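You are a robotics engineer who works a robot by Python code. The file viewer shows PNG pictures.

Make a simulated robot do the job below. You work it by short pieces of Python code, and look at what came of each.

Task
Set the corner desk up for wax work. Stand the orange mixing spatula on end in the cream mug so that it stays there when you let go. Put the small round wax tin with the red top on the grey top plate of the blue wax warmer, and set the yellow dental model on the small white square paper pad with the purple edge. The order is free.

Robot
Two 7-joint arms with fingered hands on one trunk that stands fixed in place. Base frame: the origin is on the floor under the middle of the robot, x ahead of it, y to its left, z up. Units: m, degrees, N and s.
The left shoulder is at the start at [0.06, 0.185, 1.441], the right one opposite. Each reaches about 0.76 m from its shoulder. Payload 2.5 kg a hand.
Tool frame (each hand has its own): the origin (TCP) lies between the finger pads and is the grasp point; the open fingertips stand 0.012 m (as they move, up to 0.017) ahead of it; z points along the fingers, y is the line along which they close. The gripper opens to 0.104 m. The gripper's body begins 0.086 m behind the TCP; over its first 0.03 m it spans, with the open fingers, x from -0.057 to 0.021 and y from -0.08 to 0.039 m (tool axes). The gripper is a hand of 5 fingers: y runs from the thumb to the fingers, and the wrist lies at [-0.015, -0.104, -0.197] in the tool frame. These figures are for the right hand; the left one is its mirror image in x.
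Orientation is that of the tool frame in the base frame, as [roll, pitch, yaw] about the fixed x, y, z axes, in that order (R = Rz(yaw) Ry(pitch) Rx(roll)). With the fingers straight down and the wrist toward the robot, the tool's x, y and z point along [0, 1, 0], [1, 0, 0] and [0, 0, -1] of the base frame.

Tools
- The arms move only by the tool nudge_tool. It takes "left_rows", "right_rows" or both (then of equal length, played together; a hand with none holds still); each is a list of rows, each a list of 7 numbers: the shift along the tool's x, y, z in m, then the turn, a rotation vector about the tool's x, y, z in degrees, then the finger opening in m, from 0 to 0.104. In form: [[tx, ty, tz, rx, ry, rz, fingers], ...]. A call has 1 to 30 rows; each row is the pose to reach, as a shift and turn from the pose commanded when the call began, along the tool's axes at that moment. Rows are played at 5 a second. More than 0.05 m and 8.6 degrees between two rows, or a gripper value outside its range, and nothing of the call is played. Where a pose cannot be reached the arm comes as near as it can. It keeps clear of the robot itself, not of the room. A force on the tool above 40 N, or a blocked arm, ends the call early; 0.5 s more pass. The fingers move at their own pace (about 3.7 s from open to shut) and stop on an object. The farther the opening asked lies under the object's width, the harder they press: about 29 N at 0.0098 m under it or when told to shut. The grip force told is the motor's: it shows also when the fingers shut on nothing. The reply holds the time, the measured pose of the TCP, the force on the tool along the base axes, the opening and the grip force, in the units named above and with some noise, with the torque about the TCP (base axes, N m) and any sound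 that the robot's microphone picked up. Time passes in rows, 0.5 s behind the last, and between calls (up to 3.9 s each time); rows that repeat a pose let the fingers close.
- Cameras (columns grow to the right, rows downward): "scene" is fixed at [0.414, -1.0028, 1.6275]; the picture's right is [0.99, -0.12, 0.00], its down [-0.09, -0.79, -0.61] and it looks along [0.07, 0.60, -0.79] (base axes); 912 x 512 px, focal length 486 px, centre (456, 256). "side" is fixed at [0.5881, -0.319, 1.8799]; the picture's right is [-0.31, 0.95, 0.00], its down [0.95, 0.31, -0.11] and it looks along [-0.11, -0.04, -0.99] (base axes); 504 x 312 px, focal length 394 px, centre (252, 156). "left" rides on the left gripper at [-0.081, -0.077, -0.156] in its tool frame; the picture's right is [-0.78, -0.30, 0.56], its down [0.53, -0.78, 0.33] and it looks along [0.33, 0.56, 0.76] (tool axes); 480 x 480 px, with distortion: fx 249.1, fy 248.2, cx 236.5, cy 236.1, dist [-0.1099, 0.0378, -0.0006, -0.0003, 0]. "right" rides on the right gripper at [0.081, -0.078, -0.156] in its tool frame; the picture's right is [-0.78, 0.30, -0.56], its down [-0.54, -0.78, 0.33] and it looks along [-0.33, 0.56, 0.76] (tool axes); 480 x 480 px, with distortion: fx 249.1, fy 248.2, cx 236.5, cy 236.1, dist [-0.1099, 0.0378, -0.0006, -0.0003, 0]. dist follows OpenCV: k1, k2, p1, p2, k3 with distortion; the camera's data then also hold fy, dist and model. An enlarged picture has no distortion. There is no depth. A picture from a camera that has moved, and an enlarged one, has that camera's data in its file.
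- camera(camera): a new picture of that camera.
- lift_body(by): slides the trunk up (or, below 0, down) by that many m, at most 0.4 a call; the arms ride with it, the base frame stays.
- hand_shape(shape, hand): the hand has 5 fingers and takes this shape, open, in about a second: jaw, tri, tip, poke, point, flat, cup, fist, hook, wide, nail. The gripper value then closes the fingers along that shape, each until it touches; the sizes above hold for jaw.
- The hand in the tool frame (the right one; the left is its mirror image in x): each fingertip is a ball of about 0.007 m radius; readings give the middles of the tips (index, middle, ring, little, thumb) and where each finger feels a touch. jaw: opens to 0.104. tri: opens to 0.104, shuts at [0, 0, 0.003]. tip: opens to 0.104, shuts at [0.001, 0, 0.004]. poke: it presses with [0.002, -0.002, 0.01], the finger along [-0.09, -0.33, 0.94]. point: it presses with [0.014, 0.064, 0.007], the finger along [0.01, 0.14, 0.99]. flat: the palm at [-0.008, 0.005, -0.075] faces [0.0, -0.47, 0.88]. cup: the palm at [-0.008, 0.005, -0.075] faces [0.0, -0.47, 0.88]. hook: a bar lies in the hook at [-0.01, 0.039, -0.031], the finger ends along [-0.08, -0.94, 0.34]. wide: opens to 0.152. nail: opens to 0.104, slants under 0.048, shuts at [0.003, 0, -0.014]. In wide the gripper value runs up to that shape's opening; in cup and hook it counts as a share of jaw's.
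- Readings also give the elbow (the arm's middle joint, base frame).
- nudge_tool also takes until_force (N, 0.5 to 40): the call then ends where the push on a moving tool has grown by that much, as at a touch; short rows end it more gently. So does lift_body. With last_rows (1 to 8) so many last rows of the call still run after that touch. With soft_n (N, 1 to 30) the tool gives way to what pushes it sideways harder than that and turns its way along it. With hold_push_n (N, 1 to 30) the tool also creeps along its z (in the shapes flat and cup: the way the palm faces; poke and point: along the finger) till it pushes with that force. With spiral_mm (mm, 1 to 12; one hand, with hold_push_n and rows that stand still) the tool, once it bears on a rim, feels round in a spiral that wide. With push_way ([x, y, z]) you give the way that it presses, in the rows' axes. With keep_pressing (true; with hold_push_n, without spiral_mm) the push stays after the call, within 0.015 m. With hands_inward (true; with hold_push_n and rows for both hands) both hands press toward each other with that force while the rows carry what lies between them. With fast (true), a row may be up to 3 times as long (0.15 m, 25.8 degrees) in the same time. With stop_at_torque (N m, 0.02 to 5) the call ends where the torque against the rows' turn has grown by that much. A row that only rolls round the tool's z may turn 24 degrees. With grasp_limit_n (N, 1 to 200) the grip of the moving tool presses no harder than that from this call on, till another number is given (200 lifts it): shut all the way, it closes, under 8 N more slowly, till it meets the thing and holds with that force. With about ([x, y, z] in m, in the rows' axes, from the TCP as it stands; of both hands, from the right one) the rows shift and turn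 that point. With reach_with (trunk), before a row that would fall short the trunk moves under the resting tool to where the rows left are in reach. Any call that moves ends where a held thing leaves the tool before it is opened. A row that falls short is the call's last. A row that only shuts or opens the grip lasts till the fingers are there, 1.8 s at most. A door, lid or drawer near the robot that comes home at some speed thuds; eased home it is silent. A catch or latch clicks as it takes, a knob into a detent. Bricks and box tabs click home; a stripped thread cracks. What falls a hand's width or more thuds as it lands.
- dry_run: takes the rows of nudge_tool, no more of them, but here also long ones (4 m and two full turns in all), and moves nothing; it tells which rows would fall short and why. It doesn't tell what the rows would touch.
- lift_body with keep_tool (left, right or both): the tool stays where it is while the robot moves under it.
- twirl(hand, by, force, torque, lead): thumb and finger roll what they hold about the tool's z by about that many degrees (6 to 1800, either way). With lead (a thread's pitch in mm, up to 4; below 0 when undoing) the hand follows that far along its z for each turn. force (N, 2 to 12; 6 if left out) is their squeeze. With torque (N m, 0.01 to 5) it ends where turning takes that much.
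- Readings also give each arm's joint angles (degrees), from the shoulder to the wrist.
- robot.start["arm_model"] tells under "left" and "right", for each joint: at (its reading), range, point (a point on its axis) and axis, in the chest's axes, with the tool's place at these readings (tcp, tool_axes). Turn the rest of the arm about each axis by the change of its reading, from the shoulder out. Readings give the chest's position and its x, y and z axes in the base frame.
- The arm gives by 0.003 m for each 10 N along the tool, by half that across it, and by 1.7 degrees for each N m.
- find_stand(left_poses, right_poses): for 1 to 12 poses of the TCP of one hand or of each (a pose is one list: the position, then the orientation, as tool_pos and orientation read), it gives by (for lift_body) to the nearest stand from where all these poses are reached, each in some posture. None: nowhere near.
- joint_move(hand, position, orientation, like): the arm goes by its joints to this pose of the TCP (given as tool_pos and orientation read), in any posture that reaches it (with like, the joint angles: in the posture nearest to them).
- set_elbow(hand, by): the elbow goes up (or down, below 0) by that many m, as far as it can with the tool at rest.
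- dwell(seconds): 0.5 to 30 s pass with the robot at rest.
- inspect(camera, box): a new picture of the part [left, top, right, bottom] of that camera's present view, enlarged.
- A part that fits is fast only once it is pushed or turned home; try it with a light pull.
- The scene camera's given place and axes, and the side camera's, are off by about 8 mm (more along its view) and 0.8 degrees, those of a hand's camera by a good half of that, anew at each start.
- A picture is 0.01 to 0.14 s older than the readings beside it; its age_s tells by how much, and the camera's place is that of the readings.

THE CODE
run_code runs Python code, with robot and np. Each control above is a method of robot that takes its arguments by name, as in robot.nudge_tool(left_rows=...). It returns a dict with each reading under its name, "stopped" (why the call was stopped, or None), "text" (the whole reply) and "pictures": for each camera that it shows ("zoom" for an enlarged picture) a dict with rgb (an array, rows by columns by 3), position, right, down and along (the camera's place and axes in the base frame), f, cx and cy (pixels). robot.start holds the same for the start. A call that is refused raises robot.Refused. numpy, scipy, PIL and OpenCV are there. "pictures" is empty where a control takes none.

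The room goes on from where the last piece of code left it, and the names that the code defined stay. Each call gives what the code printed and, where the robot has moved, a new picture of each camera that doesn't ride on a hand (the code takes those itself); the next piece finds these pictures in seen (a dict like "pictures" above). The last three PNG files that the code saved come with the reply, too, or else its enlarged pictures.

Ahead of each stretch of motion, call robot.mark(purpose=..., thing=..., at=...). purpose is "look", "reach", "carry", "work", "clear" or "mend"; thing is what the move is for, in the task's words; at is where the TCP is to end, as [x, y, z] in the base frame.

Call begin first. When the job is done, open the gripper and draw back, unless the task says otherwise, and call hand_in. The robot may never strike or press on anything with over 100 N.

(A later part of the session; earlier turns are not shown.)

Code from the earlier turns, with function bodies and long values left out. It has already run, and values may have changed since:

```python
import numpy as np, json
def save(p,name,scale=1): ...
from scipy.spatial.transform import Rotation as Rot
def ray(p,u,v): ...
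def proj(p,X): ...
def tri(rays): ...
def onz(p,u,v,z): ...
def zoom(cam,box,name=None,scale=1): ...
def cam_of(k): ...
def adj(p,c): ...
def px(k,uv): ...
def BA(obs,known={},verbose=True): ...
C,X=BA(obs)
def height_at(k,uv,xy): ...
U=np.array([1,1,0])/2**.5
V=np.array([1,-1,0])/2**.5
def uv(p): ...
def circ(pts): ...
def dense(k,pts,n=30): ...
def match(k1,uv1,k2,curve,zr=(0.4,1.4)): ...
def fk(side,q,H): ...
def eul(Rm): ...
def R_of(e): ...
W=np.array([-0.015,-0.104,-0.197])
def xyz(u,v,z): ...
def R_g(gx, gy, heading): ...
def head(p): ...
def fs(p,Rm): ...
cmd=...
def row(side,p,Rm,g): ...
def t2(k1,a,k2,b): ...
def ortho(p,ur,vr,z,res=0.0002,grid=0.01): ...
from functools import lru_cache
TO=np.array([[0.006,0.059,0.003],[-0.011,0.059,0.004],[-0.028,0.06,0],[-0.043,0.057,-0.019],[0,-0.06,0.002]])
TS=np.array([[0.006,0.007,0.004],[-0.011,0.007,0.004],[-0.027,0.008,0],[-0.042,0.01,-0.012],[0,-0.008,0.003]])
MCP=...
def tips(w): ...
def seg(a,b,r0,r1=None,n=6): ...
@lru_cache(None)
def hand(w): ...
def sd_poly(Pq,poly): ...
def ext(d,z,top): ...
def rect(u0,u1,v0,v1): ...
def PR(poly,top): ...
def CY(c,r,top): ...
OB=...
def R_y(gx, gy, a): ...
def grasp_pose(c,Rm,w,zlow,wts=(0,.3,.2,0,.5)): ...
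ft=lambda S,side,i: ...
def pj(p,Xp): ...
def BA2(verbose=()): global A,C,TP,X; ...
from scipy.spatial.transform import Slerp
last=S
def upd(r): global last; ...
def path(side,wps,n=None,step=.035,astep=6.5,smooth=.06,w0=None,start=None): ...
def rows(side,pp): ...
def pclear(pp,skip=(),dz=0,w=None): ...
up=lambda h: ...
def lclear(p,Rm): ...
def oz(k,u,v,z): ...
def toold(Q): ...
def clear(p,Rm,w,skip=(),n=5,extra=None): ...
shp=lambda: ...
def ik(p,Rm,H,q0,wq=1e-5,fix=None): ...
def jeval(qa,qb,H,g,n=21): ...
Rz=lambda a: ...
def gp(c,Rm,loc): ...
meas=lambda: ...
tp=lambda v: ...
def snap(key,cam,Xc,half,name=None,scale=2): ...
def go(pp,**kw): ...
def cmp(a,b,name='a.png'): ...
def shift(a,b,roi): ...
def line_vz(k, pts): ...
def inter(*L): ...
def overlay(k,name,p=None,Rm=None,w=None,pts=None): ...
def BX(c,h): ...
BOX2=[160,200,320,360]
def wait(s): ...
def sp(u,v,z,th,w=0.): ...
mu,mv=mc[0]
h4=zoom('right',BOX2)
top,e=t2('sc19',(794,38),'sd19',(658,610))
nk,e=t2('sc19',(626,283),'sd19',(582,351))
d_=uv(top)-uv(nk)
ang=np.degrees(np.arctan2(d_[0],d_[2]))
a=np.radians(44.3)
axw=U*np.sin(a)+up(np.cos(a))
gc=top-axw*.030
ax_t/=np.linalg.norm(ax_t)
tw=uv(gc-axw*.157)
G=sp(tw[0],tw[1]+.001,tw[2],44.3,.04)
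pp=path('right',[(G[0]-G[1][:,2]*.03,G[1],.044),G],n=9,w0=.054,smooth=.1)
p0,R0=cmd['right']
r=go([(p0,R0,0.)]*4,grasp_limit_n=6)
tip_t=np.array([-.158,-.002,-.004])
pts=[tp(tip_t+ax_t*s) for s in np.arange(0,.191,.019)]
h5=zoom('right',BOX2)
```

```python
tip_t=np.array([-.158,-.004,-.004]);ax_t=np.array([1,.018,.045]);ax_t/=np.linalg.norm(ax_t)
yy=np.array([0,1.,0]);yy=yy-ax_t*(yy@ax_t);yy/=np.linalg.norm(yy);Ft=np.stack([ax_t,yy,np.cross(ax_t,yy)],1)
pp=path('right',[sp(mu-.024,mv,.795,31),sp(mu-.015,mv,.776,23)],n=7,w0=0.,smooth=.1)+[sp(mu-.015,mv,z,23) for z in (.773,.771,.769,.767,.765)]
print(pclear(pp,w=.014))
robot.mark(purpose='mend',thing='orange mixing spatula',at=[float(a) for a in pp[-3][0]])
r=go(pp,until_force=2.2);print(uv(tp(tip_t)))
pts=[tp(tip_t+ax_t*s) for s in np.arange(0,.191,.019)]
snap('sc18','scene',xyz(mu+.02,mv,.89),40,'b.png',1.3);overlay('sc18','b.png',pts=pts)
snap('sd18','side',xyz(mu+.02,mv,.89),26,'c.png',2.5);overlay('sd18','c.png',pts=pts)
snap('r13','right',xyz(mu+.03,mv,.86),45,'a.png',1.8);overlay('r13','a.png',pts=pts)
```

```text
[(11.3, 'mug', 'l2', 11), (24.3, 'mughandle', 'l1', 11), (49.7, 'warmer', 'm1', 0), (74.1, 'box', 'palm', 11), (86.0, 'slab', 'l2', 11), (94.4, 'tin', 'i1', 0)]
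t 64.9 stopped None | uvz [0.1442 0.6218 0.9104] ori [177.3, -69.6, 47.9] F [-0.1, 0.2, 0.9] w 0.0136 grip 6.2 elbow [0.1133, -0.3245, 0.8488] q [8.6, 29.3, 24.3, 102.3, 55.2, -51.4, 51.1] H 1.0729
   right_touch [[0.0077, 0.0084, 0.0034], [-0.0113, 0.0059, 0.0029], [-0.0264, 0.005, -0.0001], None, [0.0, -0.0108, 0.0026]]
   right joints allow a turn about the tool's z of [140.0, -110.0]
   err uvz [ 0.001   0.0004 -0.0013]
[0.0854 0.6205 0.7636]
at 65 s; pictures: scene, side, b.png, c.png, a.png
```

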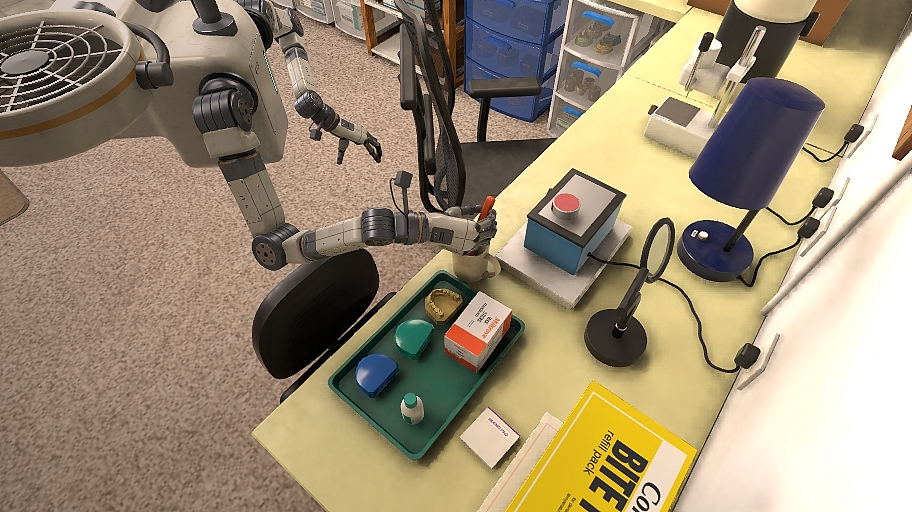

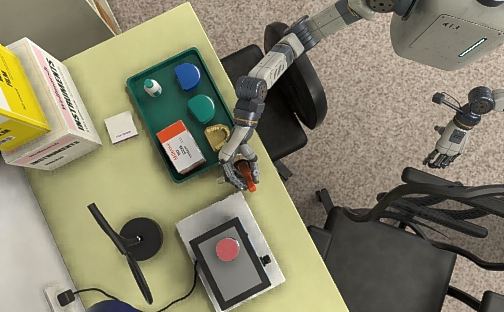

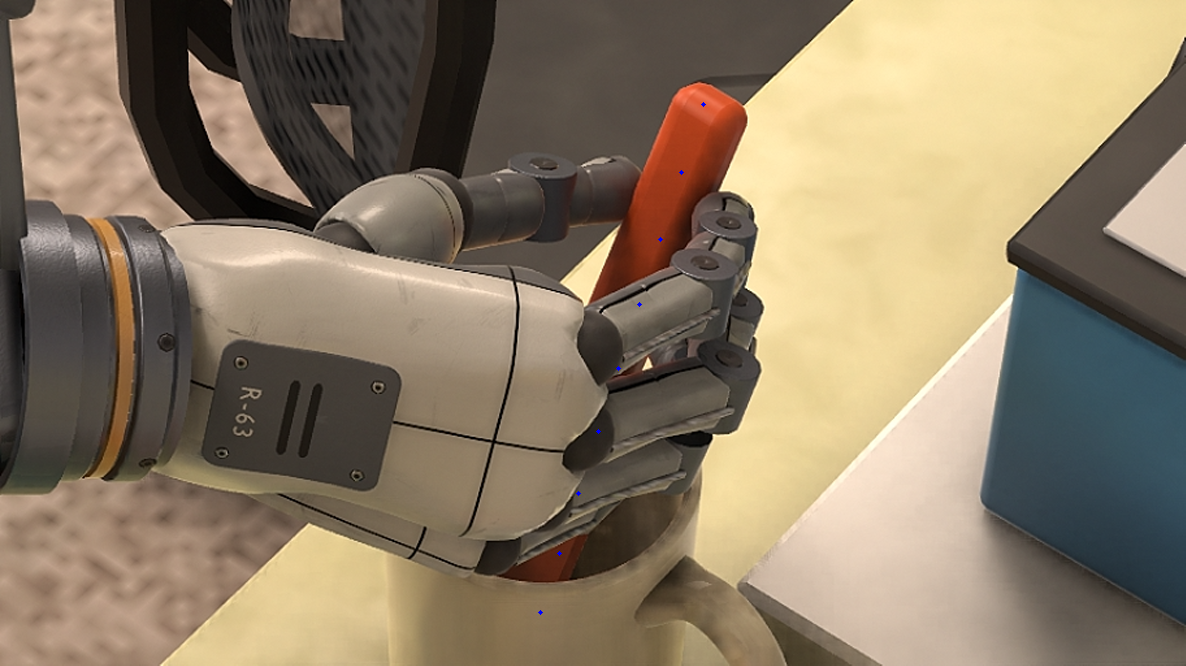

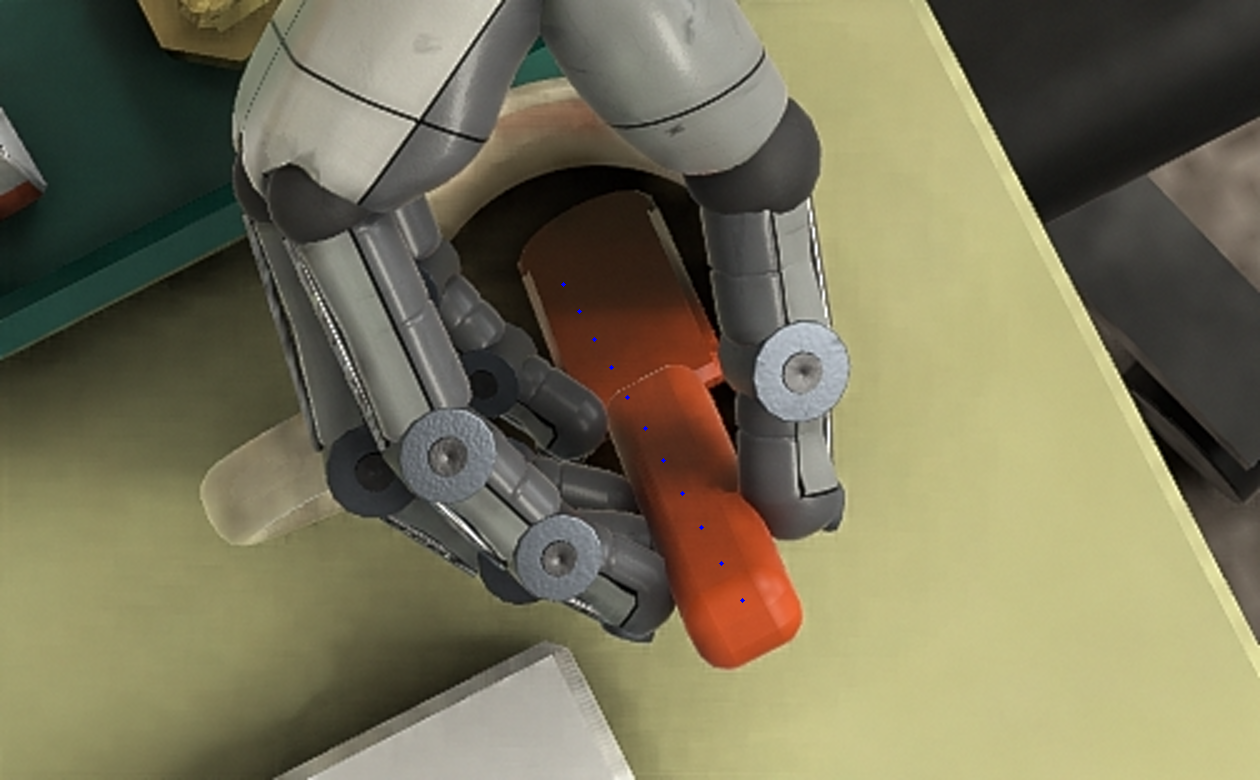

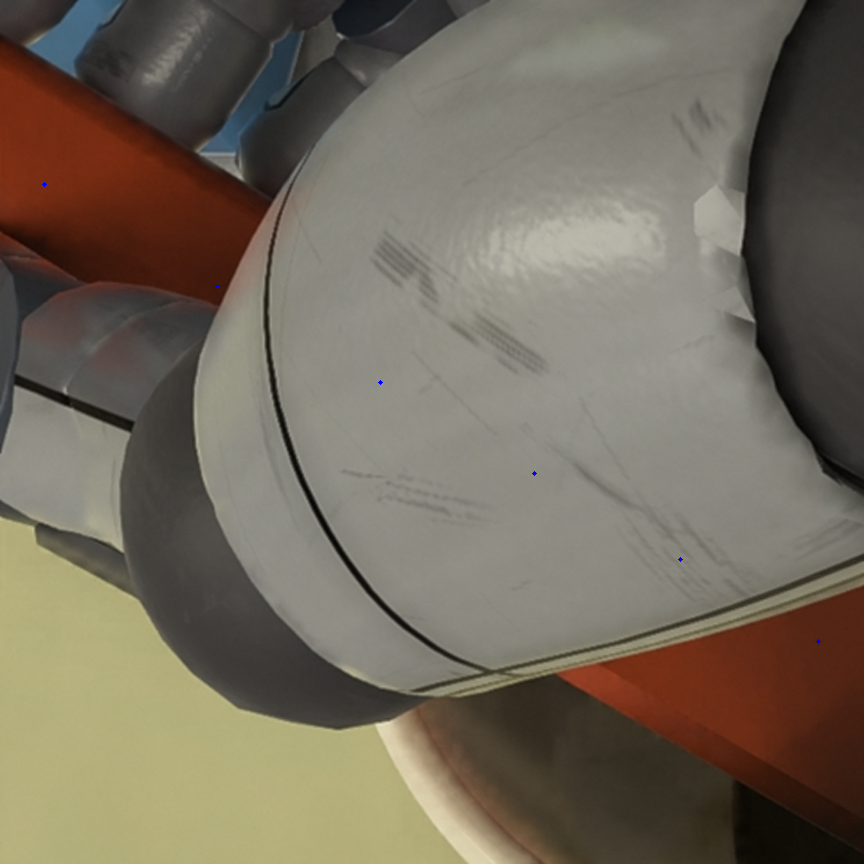

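```python
topw,e=t2('sc18',(712,100),'sd18',(745,617));tipw=oz('sd18',578,211,.772)
print(uv(topw),e,uv(tipw)-[mu,mv,0],np.linalg.norm(topw-tipw))
axw=(topw-tipw)/np.linalg.norm(topw-tipw);print('lean',np.degrees(np.arccos(axw[2])),'at rim',uv(tipw+axw*(.857-tipw[2])/axw[2])-[mu,mv,0])
tip2=tipw-U*.003+V*.002
rimp=xyz(mu+.0262,mv+.004,.857);ax2=(rimp-tip2)/np.linalg.norm(rimp-tip2);print(np.degrees(np.arccos(ax2[2])))
rv=np.cross(axw,ax2);dR=Rot.from_rotvec(rv/np.linalg.norm(rv)*np.arcsin(np.linalg.norm(rv))).as_matrix()
p0,R0=cmd['right'];p1=tip2+dR@(p0-tipw);R1=dR@R0
print(uv(p1),clear(p1,R1,.014),clear(p1,R1,.04))
```

```text
[0.1619 0.6214 0.9385] [4.210558413780951e-05, 4.210558413779905e-05] [-0.0242 -0.0081  0.772 ] 0.18803105960668468
lean 27.66483833190439 at rim [ 0.0201 -0.0034  0.857 ]
32.58887899880377
[0.1508 0.6314 0.9052] [(6.2, 'mug', 'l2'), (20.0, 'mughandle', 'l1'), (55.2, 'warmer', 'i2'), (71.4, 'box', 'palm'), (79.1, 'slab', 'l2')] [(6.6, 'mug', 'l2'), (19.8, 'mughandle', 'l1'), (48.2, 'warmer', 'i2'), (71.3, 'box', 'l0'), (78.6, 'slab', 'l2')]
at 65 s; pictures: none, as the robot has not moved
```

```python
robot.mark(purpose='mend',thing='orange mixing spatula',at=[float(a) for a in p1])
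r=go(path('right',[(p1,R1,0.)],n=4,w0=0.),until_force=4)
p1,R1=cmd['right'];bk=-R1[:,2];pe=p1+bk*.045+up(.005)
robot.mark(purpose='clear',thing='orange mixing spatula',at=[float(a) for a in pe])
r=go([(p1,R1,.03),(p1+bk*.004,R1,.036),(p1+bk*.015+up(.001),R1,.042),(p1+bk*.032+up(.003),R1,.048),(pe,R1,.054)])
snap('sc19','scene',xyz(mu,mv,.88),50,'b.png',1.3)
snap('sd19','side',xyz(mu+.03,mv,.9),30,'c.png',2);
```

```text
t 66.1 stopped None | uvz [0.1522 0.6314 0.9063] ori [-175.1, -65.0, 39.8] F [-1.4, -0.1, 1.3] w 0.0137 grip 5.6 elbow [0.1304, -0.332, 0.8551] q [13.1, 31.0, 20.8, 100.3, 49.2, -56.2, 56.5] H 1.0729
   right_touch [[0.007, 0.0075, 0.0036], [-0.011, 0.0068, 0.0027], [-0.0278, 0.0054, 0.0], None, [-0.0002, -0.0111, 0.0027]]
   right joints allow a turn about the tool's z of [130.0, -100.0]
   err uvz [0.0013 0.0001 0.0011]
t 68.2 stopped None | uvz [0.1106 0.6329 0.9309] ori [-175.1, -65.0, 39.8] F [-0.2, 0.3, -0.2] w 0.0521 grip 0.1 elbow [0.1146, -0.3523, 0.8667] q [9.7, 35.6, 27.9, 102.9, 56.0, -60.5, 55.4] H 1.0729
   right joints allow a turn about the tool's z of [130.0, -110.0]
   err uvz [0.0005 0.0015 0.0017]
at 68 s; pictures: scene, side, b.png, c.png
```

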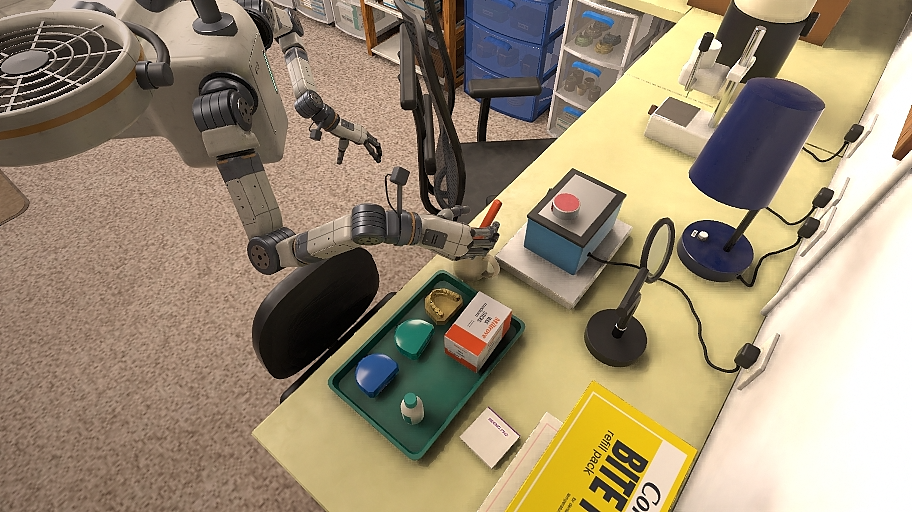

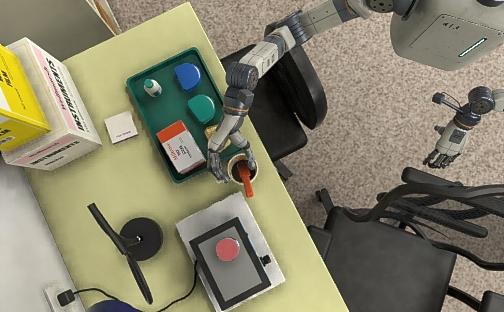

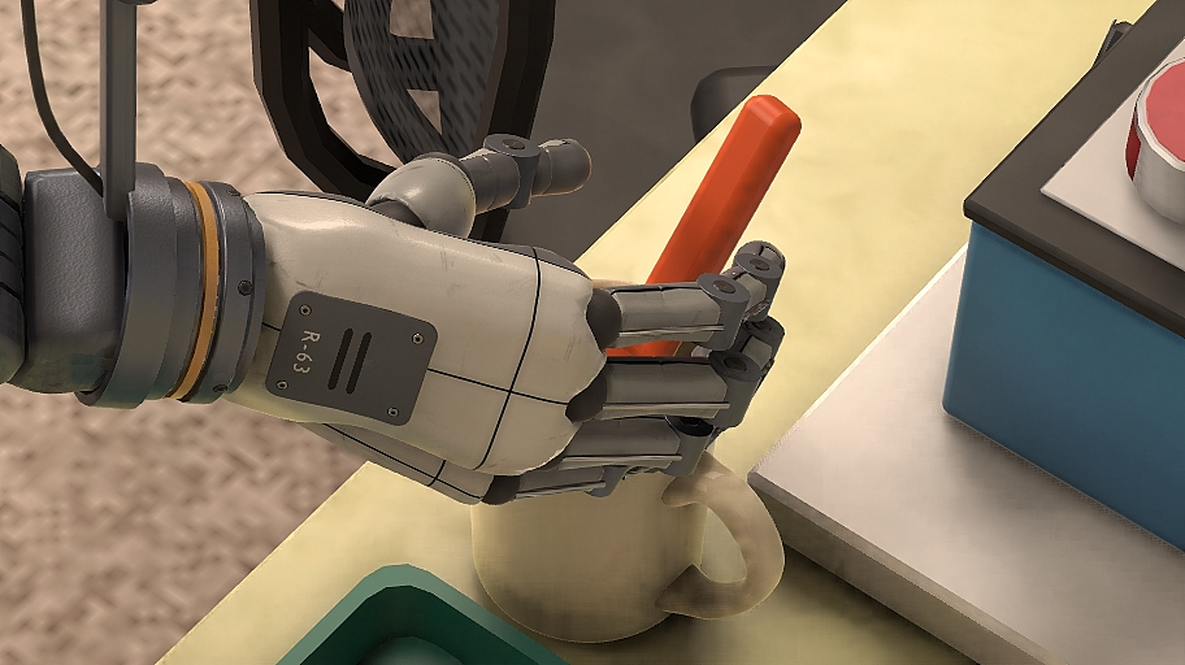

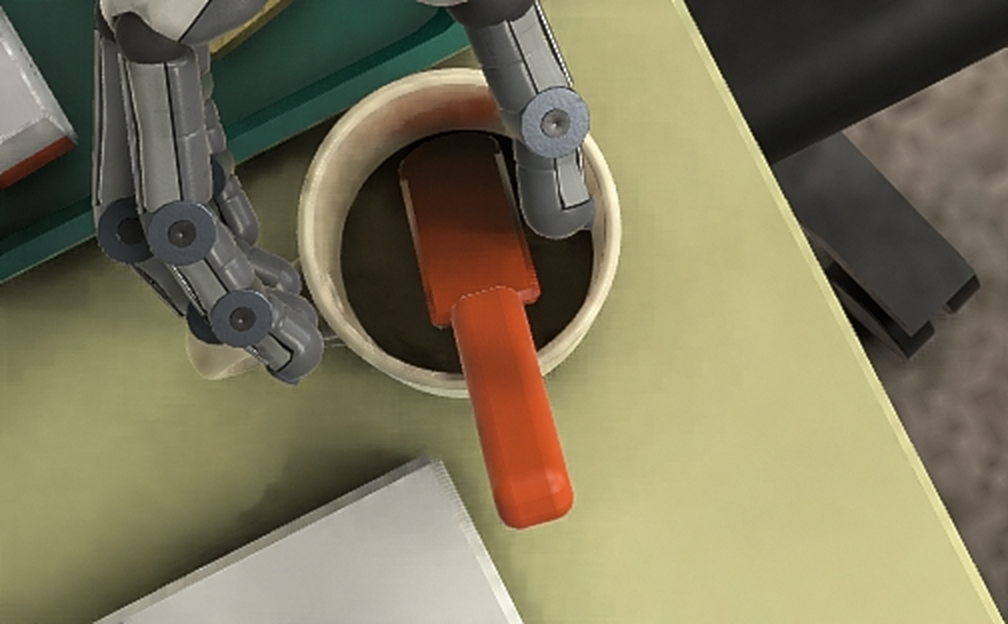

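```python
topw,e=t2('sc19',(773,110),'sd19',(537,499));tipw=oz('sd19',447,140,.772)
axw=(topw-tipw)/np.linalg.norm(topw-tipw);print(uv(topw),e,uv(tipw),np.linalg.norm(topw-tipw),'lean',np.degrees(np.arccos(axw[2])))
print(circ([uv(oz('sd19',*q,.8577)) for q in [(298,228),(621,230),(459,68),(440,388)]])[:2],mu,mv)
sl=toold(np.array([uv(q) for q in np.linspace(tipw,topw,20)]))
OB['spat']=lambda Q:np.linalg.norm(Q[:,None]-sl[None],axis=2).min(1)-.012
```

```text
[0.1711 0.6325 0.9282] [0.00038138416583531593, 0.0003813841658353656] [0.0711 0.6101 0.772 ] 0.18683345245120359 lean 33.2684151134299
(array([0.1014, 0.6193]), np.float64(0.039938924424758354)) 0.09930060673772621 0.6202470963798932
at 68 s; pictures: none, as the robot has not moved
```

```python
MP=np.array([uv(X['m%d'%i]) for i in range(1,9)]);print(MP)
x_,y_=MP[:,0],MP[:,1];cr=x_*np.roll(y_,-1)-np.roll(x_,-1)*y_;cen=np.array([((x_+np.roll(x_,-1))*cr).sum(),((y_+np.roll(y_,-1))*cr).sum()])/(3*cr.sum());print(cen)
pad=np.mean([X['pad%d'%i] for i in (1,2,3,4)],0);SH=np.array(last['chest position'][:2])+[.06,-.185];print(uv(pad),np.linalg.norm(pad[:2]-SH))
ZF=.7686
def mgrasp(gx,gy,a,c):
    Rm=R_y(gx,gy,a);T=tips(.07)@Rm.T;p=xyz(c[0],c[1],0)-(T[0]+T[4])/2;p[2]=ZF+.011-(tips(.084)@Rm.T)[[0,4],2].min();return p,Rm
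for gx,gy in [(.55,-.05),(.62,-.055),(.7,-.06)]:
    for a in (87,):
        p,Rm=mgrasp(gx,gy,a,(cen[0],.634));T=p+tips(.07)@Rm.T
        print(gx,a,'ext',round(np.linalg.norm((Rm@W)[:2]),3),[np.round(uv(t)-[0,0,ZF],4).tolist() for t in T[[0,1,2,4]]]);print('    ',clear(p,Rm,.083,n=7),'wrist',uv(p+Rm@W))
for gx,gy in [(.62,-.055),(.7,-.06),(.72,-.09),(.76,-.08)]:
    for dh in (0,-6):
        Rm=R_g(gx,gy,head(pad)+dh);T=tips(.07)@Rm.T;p=pad-(T[0]+T[4])/2+up(.0115);w=p+Rm@W
        print(gx,gy,dh,round(np.linalg.norm(w[:2]-SH),4),round(w[2],3),clear(p,Rm,.085,n=6))
```

```text
[[-0.0458  0.6675  0.7843]
 [-0.055   0.6554  0.7843]
 [-0.0468  0.6172  0.7842]
 [-0.0297  0.602   0.7842]
 [-0.0017  0.6021  0.7844]
 [ 0.0155  0.617   0.7841]
 [ 0.0232  0.6554  0.7843]
 [ 0.0145  0.6673  0.7841]]
[-0.0158  0.6374]
[-0.1678  0.8713  0.7736] 0.7029390916027906
0.55 87 ext 0.148 [[0.0268, 0.634, 0.0114], [0.0256, 0.6485, 0.0201], [0.0254, 0.6602, 0.0327], [-0.0584, 0.634, 0.0112]]
     [(-1.7, 'teal', 't2'), (3.3, 'rim', 'i2'), (3.4, 'trayfloor', 't2'), (4.4, 'model', 'm2'), (6.4, 'desk', 't2'), (6.6, 'mug', 'm0'), (22.3, 'spat', 'i1')] wrist [-0.1229  0.5332  0.9512]
0.62 87 ext 0.158 [[0.0268, 0.6342, 0.0115], [0.0256, 0.6479, 0.0215], [0.0253, 0.6585, 0.035], [-0.0584, 0.6338, 0.0113]]
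     [(-1.3, 'teal', 't2'), (3.1, 'rim', 'i2'), (3.4, 'trayfloor', 't2'), (5.1, 'model', 'm2'), (6.4, 'desk', 't2'), (6.4, 'mug', 'm0'), (21.6, 'spat', 'i1')] wrist [-0.1224  0.5183  0.9418]
0.7 87 ext 0.17 [[0.0268, 0.6344, 0.0115], [0.0255, 0.647, 0.0229], [0.0251, 0.6561, 0.0375], [-0.0584, 0.6336, 0.0113]]
     [(-0.8, 'teal', 't2'), (2.8, 'rim', 'i2'), (3.4, 'trayfloor', 't2'), (6.1, 'model', 'm2'), (6.4, 'desk', 't2'), (6.4, 'mug', 'm0'), (20.6, 'spat', 'i1')] wrist [-0.1216  0.501   0.9286]
0.62 -0.055 0 0.5456 0.947 [(2.6, 'pad', 't2'), (2.9, 'box', 'cam'), (9.0, 'instr', 'r2'), (10.5, 'desk', 't2'), (14.6, 'rim', 't1'), (24.5, 'trayfloor', 't2')]
0.62 -0.055 -6 0.5466 0.947 [(0.4, 'box', 'cam'), (2.9, 'pad', 't2'), (6.7, 'instr', 'r1'), (10.5, 'desk', 't2'), (12.9, 'rim', 't2'), (22.3, 'trayfloor', 't2')]
0.7 -0.06 0 0.533 0.934 [(-1.2, 'box', 'cam'), (2.5, 'pad', 't2'), (10.4, 'desk', 't2'), (12.0, 'instr', 'r2'), (14.1, 'rim', 't1'), (24.9, 'trayfloor', 't2')]
0.7 -0.06 -6 0.5342 0.934 [(-10.7, 'box', 'cam'), (2.5, 'pad', 't2'), (10.4, 'instr', 'r2'), (10.5, 'desk', 't2'), (12.2, 'rim', 't1'), (22.9, 'trayfloor', 't2')]
0.72 -0.09 0 0.5267 0.926 [(0.1, 'box', 'cam'), (1.1, 'pad', 't2'), (9.0, 'desk', 't2'), (12.3, 'rim', 't1'), (13.2, 'instr', 'r2'), (21.1, 'teal', 'cam')]
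0.72 -0.09 -6 0.528 0.926 [(-9.8, 'box', 'cam'), (1.1, 'pad', 't2'), (9.0, 'desk', 't2'), (10.5, 'rim', 't1'), (11.5, 'instr', 'r2'), (21.4, 'trayfloor', 't2')]
0.76 -0.08 0 0.5215 0.919 [(1.7, 'pad', 't2'), (5.0, 'box', 'cam'), (9.6, 'desk', 't2'), (10.6, 'teal', 'cam'), (12.1, 'rim', 't1'), (14.8, 'instr', 'r2')]
0.76 -0.08 -6 0.5228 0.919 [(-5.3, 'box', 'cam'), (1.7, 'pad', 't2'), (9.6, 'desk', 't2'), (10.6, 'rim', 't1'), (12.8, 'instr', 'r2'), (15.2, 'teal', 'cam')]
at 68 s; pictures: none, as the robot has not moved
```

```python
cT=MP[2,:2]*.62+MP[3,:2]*.38;cI=MP[6,:2]*.47+MP[7,:2]*.53;dl=cI-cT;print(np.linalg.norm(dl),np.degrees(np.arctan2(dl[0],dl[1])))
def mgrasp(gx,gy):
    Rm=R_y(gx,gy,50);T=tips(.074)@Rm.T;d0=uv(T[0]-T[4]);a=50+np.degrees(np.arctan2(dl[0],dl[1])-np.arctan2(d0[0],d0[1]))
    Rm=R_y(gx,gy,a);T=tips(.074)@Rm.T;p=xyz(*(cT+cI)/2,0)-(T[0]+T[4])/2;p[2]=ZF+.011-(tips(.089)@Rm.T)[[0,4],2].min();return p,Rm,a
for gx,gy in [(.55,-.05),(.62,-.055),(.7,-.06)]:
    p,Rm,a=mgrasp(gx,gy);T=p+tips(.076)@Rm.T
    print(gx,a,[np.round(uv(t)-[0,0,ZF],4).tolist() for t in T[[0,1,2,4]]]);print('    ',clear(p,Rm,.089,n=8),'wrist',uv(p+Rm@W),np.linalg.norm(p+Rm@W-shp()))
for gx,gy in [(.7,-.06),(.73,-.07),(.76,-.07)]:
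    for dh in (5,8,12):
        Rm=R_g(gx,gy,head(pad)+dh);T=tips(.07)@Rm.T;p=pad-(T[0]+T[4])/2+up(.0115);w=p+Rm@W
        print(gx,gy,dh,round(np.linalg.norm(w[:2]-SH),4),round(w[2],3),clear(p,Rm,.09,skip=('desk','pad'),n=5))
```

```text
0.07746926959863677 49.50192904401059
0.55 46.63773157670668 [[0.0238, 0.6662, 0.0116], [0.0134, 0.6765, 0.0204], [0.0056, 0.6853, 0.033], [-0.0455, 0.6069, 0.0112]]
     [(1.5, 'mug', 'palm'), (3.5, 'box', 'l2'), (3.5, 'trayfloor', 't2'), (4.6, 'rim', 'i2'), (6.1, 'model', 'i2'), (6.5, 'desk', 't2'), (25.7, 'teal', 't2'), (29.8, 'mughandle', 'i0')] wrist [-0.0272  0.4905  0.9513] 0.34542317874432976
0.62 46.879088913891394 [[0.0238, 0.6662, 0.0118], [0.014, 0.6759, 0.0217], [0.0069, 0.6838, 0.0353], [-0.0455, 0.6069, 0.0113]]
     [(-1.5, 'mug', 'palm'), (3.5, 'rim', 't2'), (3.5, 'trayfloor', 't2'), (5.4, 'box', 'r2'), (6.1, 'model', 'i2'), (6.5, 'desk', 't2'), (25.7, 'teal', 't2'), (28.4, 'mughandle', 'i0')] wrist [-0.0179  0.4794  0.9419] 0.34055722097805907
0.7 47.204416944194534 [[0.0238, 0.6662, 0.0118], [0.0147, 0.675, 0.0232], [0.0086, 0.6818, 0.0378], [-0.0455, 0.6069, 0.0113]]
     [(-4.4, 'mug', 'palm'), (2.0, 'rim', 't2'), (3.5, 'trayfloor', 't2'), (6.1, 'model', 'i2'), (6.5, 'desk', 't2'), (7.3, 'box', 'r2'), (22.5, 'spat', 'i0'), (25.6, 'teal', 't2')] wrist [-0.007   0.4667  0.9287] 0.3370834692458772
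0.7 -0.06 5 0.5338 0.934 [(11.2, 'box', 'cam'), (12.2, 'instr', 'r2'), (15.4, 'rim', 't1'), (25.9, 'trayfloor', 't2'), (27.6, 'teal', 'cam')]
0.7 -0.06 8 0.5351 0.934 [(14.0, 'instr', 'r2'), (16.4, 'rim', 't1'), (19.9, 'box', 'cam'), (27.1, 'teal', 'cam'), (27.1, 'trayfloor', 't2')]
0.7 -0.06 12 0.5378 0.934 [(16.9, 'instr', 'r2'), (18.0, 'rim', 't1'), (26.9, 'teal', 'cam'), (27.4, 'cap', 'cuff'), (28.8, 'trayfloor', 't1')]
0.73 -0.07 5 0.5281 0.927 [(13.9, 'instr', 'r2'), (14.3, 'rim', 't1'), (14.4, 'box', 'cam'), (18.6, 'teal', 'cam'), (25.3, 'trayfloor', 't2')]
0.73 -0.07 8 0.5295 0.927 [(15.4, 'rim', 't1'), (15.8, 'instr', 'r2'), (18.4, 'teal', 'cam'), (23.2, 'box', 'cam'), (26.4, 'trayfloor', 't1')]
0.73 -0.07 12 0.5323 0.927 [(16.8, 'rim', 't1'), (18.3, 'teal', 'cam'), (18.9, 'instr', 'r2'), (22.9, 'cap', 'cuff'), (28.0, 'trayfloor', 't1')]
0.76 -0.07 5 0.5233 0.921 [(10.4, 'teal', 'cam'), (13.7, 'rim', 't1'), (15.8, 'instr', 'r2'), (18.3, 'box', 'cam'), (25.0, 'trayfloor', 't1')]
0.76 -0.07 8 0.5247 0.921 [(10.3, 'teal', 'cam'), (14.7, 'rim', 't1'), (18.0, 'instr', 'r2'), (25.1, 'cap', 'cuff'), (26.1, 'trayfloor', 't1')]
0.76 -0.07 12 0.5276 0.921 [(10.3, 'teal', 'cam'), (15.9, 'rim', 't1'), (19.1, 'cap', 'cuff'), (20.7, 'blue', 'cam'), (21.1, 'instr', 'r2')]
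at 68 s; pictures: none, as the robot has not moved
```

```python
robot.mark(purpose='reach',thing='yellow dental model',at=[float(a) for a in xyz(cen[0],.632,.782)])
keep=list(cmd['right']);r=upd(robot.hand_shape(shape='tip',hand='right'));cmd['right']=keep
print(r['right_fingertips'],uv(meas()[0]-keep[0]))
snap('sc20','scene',tp([0,0,-.04]),42,'b.png',1.3)
snap('sd20','side',tp([0,0,-.04]),36,'c.png',2.2);
```

```text
t 69.1 stopped None | uvz [0.1108 0.6329 0.9309] ori [-175.1, -65.1, 39.8] F [-0.2, -0.2, 0.5] w 0.0923 grip 0.1 elbow [0.1139, -0.3514, 0.8661] q [9.7, 35.6, 27.8, 102.9, 56.0, -60.5, 55.4] H 1.0729
[[0.0003, 0.0583, 0.0028], [-0.0092, -0.0036, -0.0451], [-0.0253, -0.007, -0.0525], [-0.0366, -0.0098, -0.0567], [-0.0003, -0.0595, 0.0026]] [0.0008 0.0016 0.0017]
at 71 s; pictures: scene, side, b.png, c.png
```

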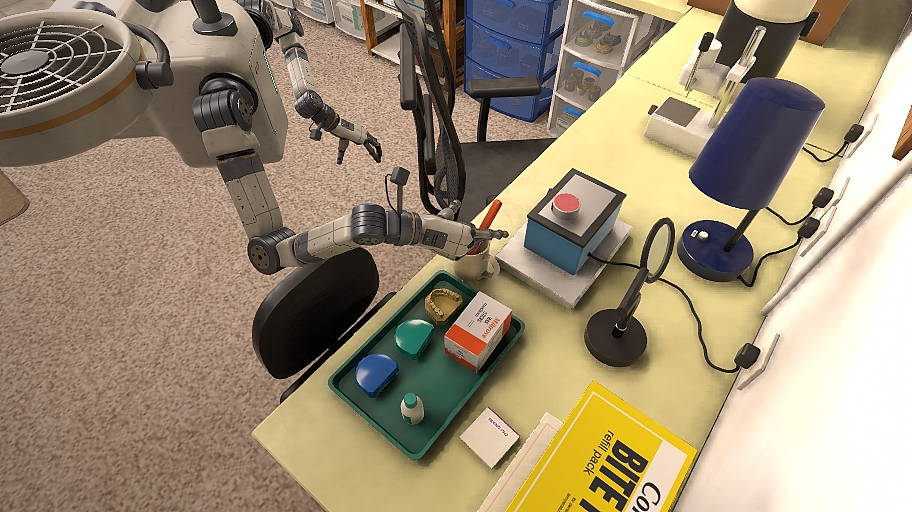

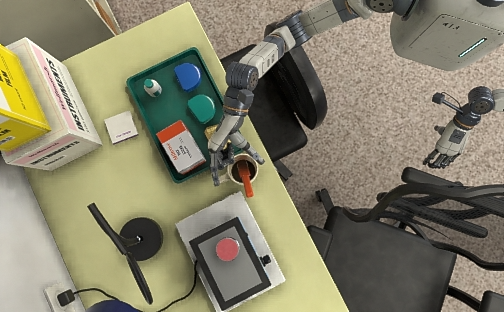

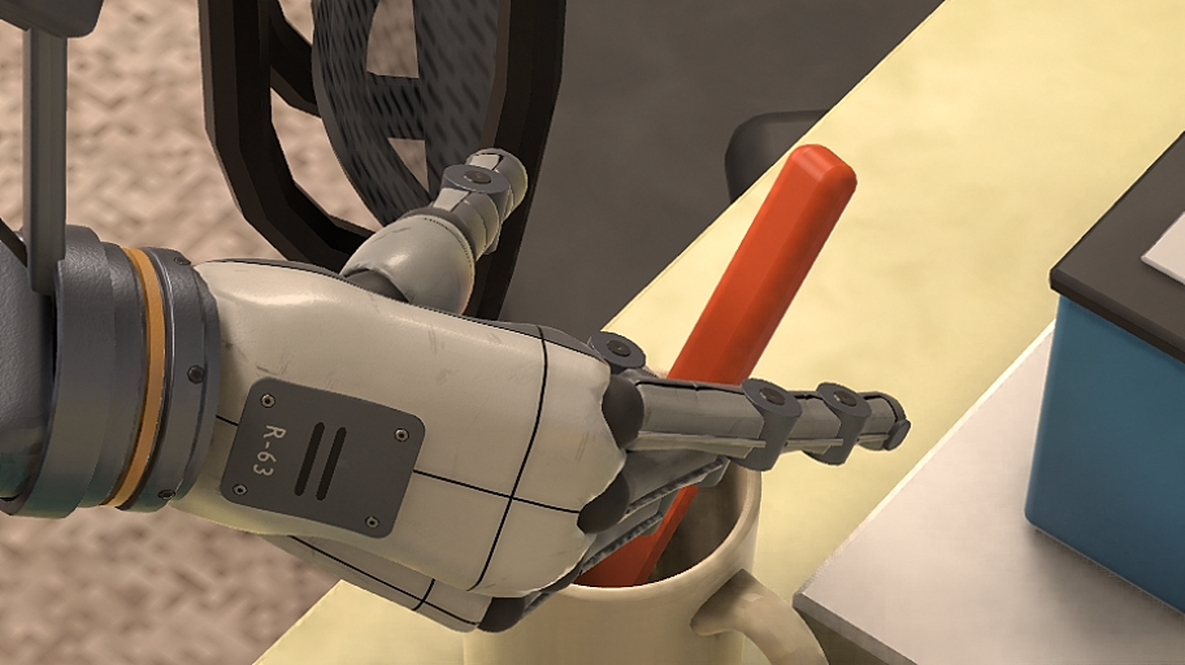

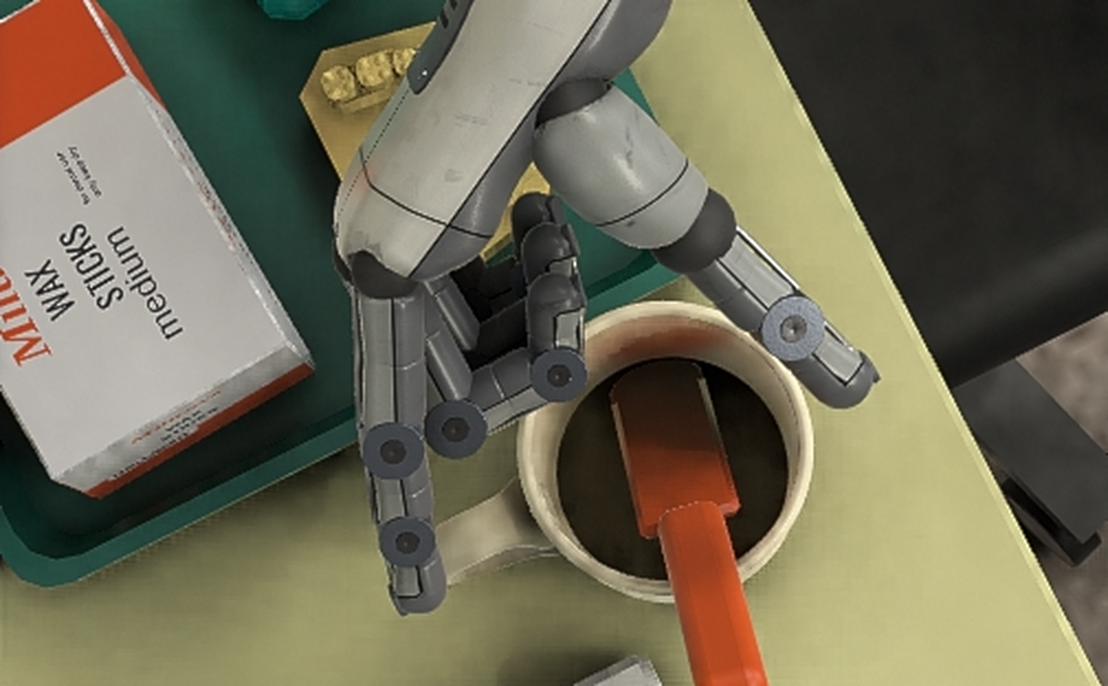

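```python
TO[0]=[.0003,.0585,.003];TS[0]=[.001,.007,.004];TO[4]=[0,-.0595,.0026];hand.cache_clear();hand_jaw=hand
@lru_cache(None)
def hand(w):
    Hs,lab=hand_jaw(w);k=[i for i,l in enumerate(lab) if not(l[0] in 'mrl' and l[1].isdigit())];out=[Hs[k]];lab=[lab[i] for i in k]
    for m,J in zip(MCP[1:4],[[(-.010,.027,-.033),(-.009,-.003,-.028),(-.009,-.004,-.045)],[(-.029,.021,-.038),(-.026,-.007,-.036),(-.025,-.007,-.053)],[(-.043,.012,-.046),(-.038,-.009,-.041),(-.037,-.01,-.057)]]):
        J=[m]+J
        for a,b in zip(J[:-1],J[1:]): out.append(seg(a,b,.0085));lab+=['curl']*6
    return np.vstack(out),lab
OB['teal']=PR([(-.067,.66),(-.072,.669),(-.138,.681),(-.147,.675),(-.151,.65),(-.145,.625),(-.128,.609),(-.1,.608),(-.09,.613),(-.083,.619),(-.077,.626),(-.072,.635),(-.069,.645)],.786)
OB['mug']=CY(toold(np.array([[.1014,.6193,.85]]))[0,:2],.0405,.854)
arch=np.array([(.01,.662),(.009,.647),(.004,.632),(-.002,.622),(-.011,.613),(-.022,.613),(-.031,.622),(-.037,.632),(-.041,.647),(-.042,.662)]);arch=np.vstack([np.linspace(a,b,6) for a,b in zip(arch[:-1],arch[1:])])
OB['arch']=lambda Q:ext(np.linalg.norm(Q[:,None,:2]-arch[None],axis=2).min(1)-.006,Q[:,2],.7925)
Rm1=R_y(.68,-.01,90);T=tips(.064)@Rm1.T;pm1=xyz(cen[0]+.0005,.6315,ZF+.011)-(T[0]+T[4])/2
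print(uv(pm1),[uv(pm1+t) for t in T[[0,4]]],clear(pm1,Rm1,.077,n=9))
pre=pm1+up(.028)
Rh=Slerp([0,1],Rot.from_matrix([cmd['right'][1],Rm1]))
pp=path('right',[(xyz(.04,.62,.94),Rh(.25).as_matrix(),.095),(xyz(-.025,.615,.875),Rh(.9).as_matrix(),.077),(pre+up(.02)-U*.004,Rm1,.077),(pre,Rm1,.077)],n=26,w0=.104,smooth=.04)
pp2=path('right',[(pm1,Rm1,.077)],n=5,start=(pre,Rm1),w0=.077)
print(pclear(pp));print(pclear(pp2));print(robot.dry_run(right_rows=rows('right',pp+pp2[-1:]))['text'])
rr=np.array(rows('right',pp));print(np.abs(np.linalg.norm(np.diff(rr[:,3:6],axis=0),axis=1)).max())
q=np.array(last['right_joint angles'])
for i,(p,Rm,_) in enumerate(pp+pp2):
    q,e=ik(p,Rm,1.073,q)
    if i%5==0: print(i,q.round(),round(e,4),uv(fk('right',q,1.073)[2][3]))
```

```text
[-0.0148  0.6296  0.782 ] [array([0.0239, 0.6315, 0.7796]), array([-0.0545,  0.6315,  0.7796])] [(2.1, 'arch', 'curl'), (2.4, 'teal', 't2'), (3.4, 'trayfloor', 't2'), (3.8, 'model', 't2'), (4.3, 'rim', 'i1'), (6.4, 'desk', 't2'), (17.8, 'mug', 'i1'), (21.1, 'spat', 'i1'), (52.6, 'mughandle', 'i2')]
[(11.4, 'teal', 't2', 25), (12.6, 'arch', 't2', 25), (17.9, 'mug', 'i1', 25), (19.0, 'model', 't2', 25), (21.3, 'rim', 'i2', 25), (57.5, 'spat', 't2', 0)]
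[(2.1, 'arch', 'curl', 4), (2.4, 'teal', 't2', 2), (3.4, 'trayfloor', 't2', 4), (3.8, 'model', 't2', 3), (4.3, 'rim', 'i1', 4), (17.8, 'mug', 'i1', 1)]
every row is in reach
right fingertips at the last pose, as now bent (base frame): [[0.477, -0.415, 0.781], [0.414, -0.441, 0.823], [0.417, -0.447, 0.839], [0.419, -0.451, 0.851], [0.395, -0.498, 0.78]]
6.8795134150164206
0 [  9.  36.  28. 103.  56. -60.  54.] 0.0 [-0.1692  0.3265  0.865 ]
5 [  4.  43.  34. 103.  67. -63.  34.] 0.0 [-0.2044  0.3311  0.8861]
10 [ -2.  50.  39. 102.  75. -67.  -0.] 0.0 [-0.2331  0.3323  0.9086]
15 [ -9.  52.  40. 105.  74. -67. -30.] 0.0 [-0.2511  0.3235  0.9173]
20 [-18.  51.  40. 109.  69. -61. -59.] 0.0 [-0.2658  0.3026  0.9146]
25 [-18.  48.  31. 106.  64. -52. -70.] 0.0 [-0.2612  0.2951  0.9039]
30 [-18.  46.  28. 103.  64. -49. -73.] 0.0 [-0.2573  0.288   0.8953]
at 73 s; pictures: scene, side
```

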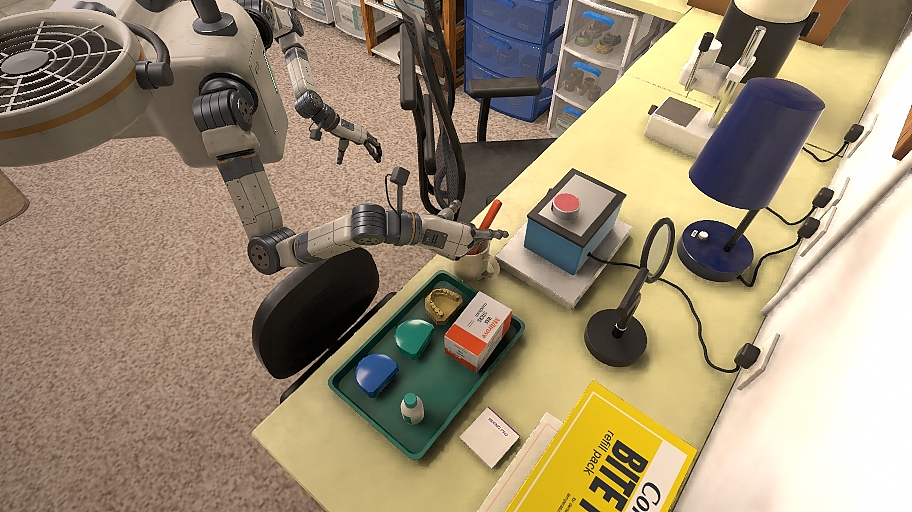

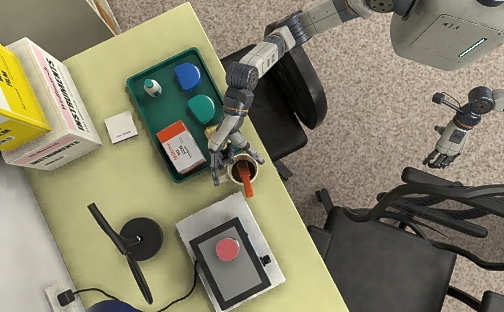

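```python
r=go(pp);print(r['right_fingertips'],eul(Rm1))
pts=[X['m%d'%i] for i in range(1,9)]+[tp(r['right_fingertips'][i]) for i in (0,4)]
snap('r14','right',xyz(-.02,.63,.79),80,'a.png',2);overlay('r14','a.png',pts=pts)
snap('sc21','scene',xyz(-.02,.62,.8),36,'b.png',1.3);overlay('sc21','b.png',pts=pts)
snap('sd21','side',xyz(-.02,.62,.8),28,'c.png',2.2);overlay('sd21','c.png',pts=pts)
```

```text
t 80.9 stopped None | uvz [-0.0133  0.6313  0.8084] ori [178.8, 42.7, 134.2] F [0.3, -0.2, -0.4] w 0.0799 grip 0.0 elbow [0.0247, -0.3943, 0.9058] q [-17.5, 48.6, 30.6, 105.0, 64.6, -51.7, -70.1] H 1.0729
   right joints allow a turn about the tool's z of [70.0, -200.0]
   err uvz [ 0.0015  0.0017 -0.0016]
[[0.0002, 0.0465, 0.0032], [-0.0085, -0.0038, -0.0483], [-0.0249, -0.0071, -0.0559], [-0.0364, -0.008, -0.0617], [0.0004, -0.0466, 0.0027]] [179.2185  42.8436 134.4686]
at 81 s; pictures: scene, side, a.png, b.png, c.png
```

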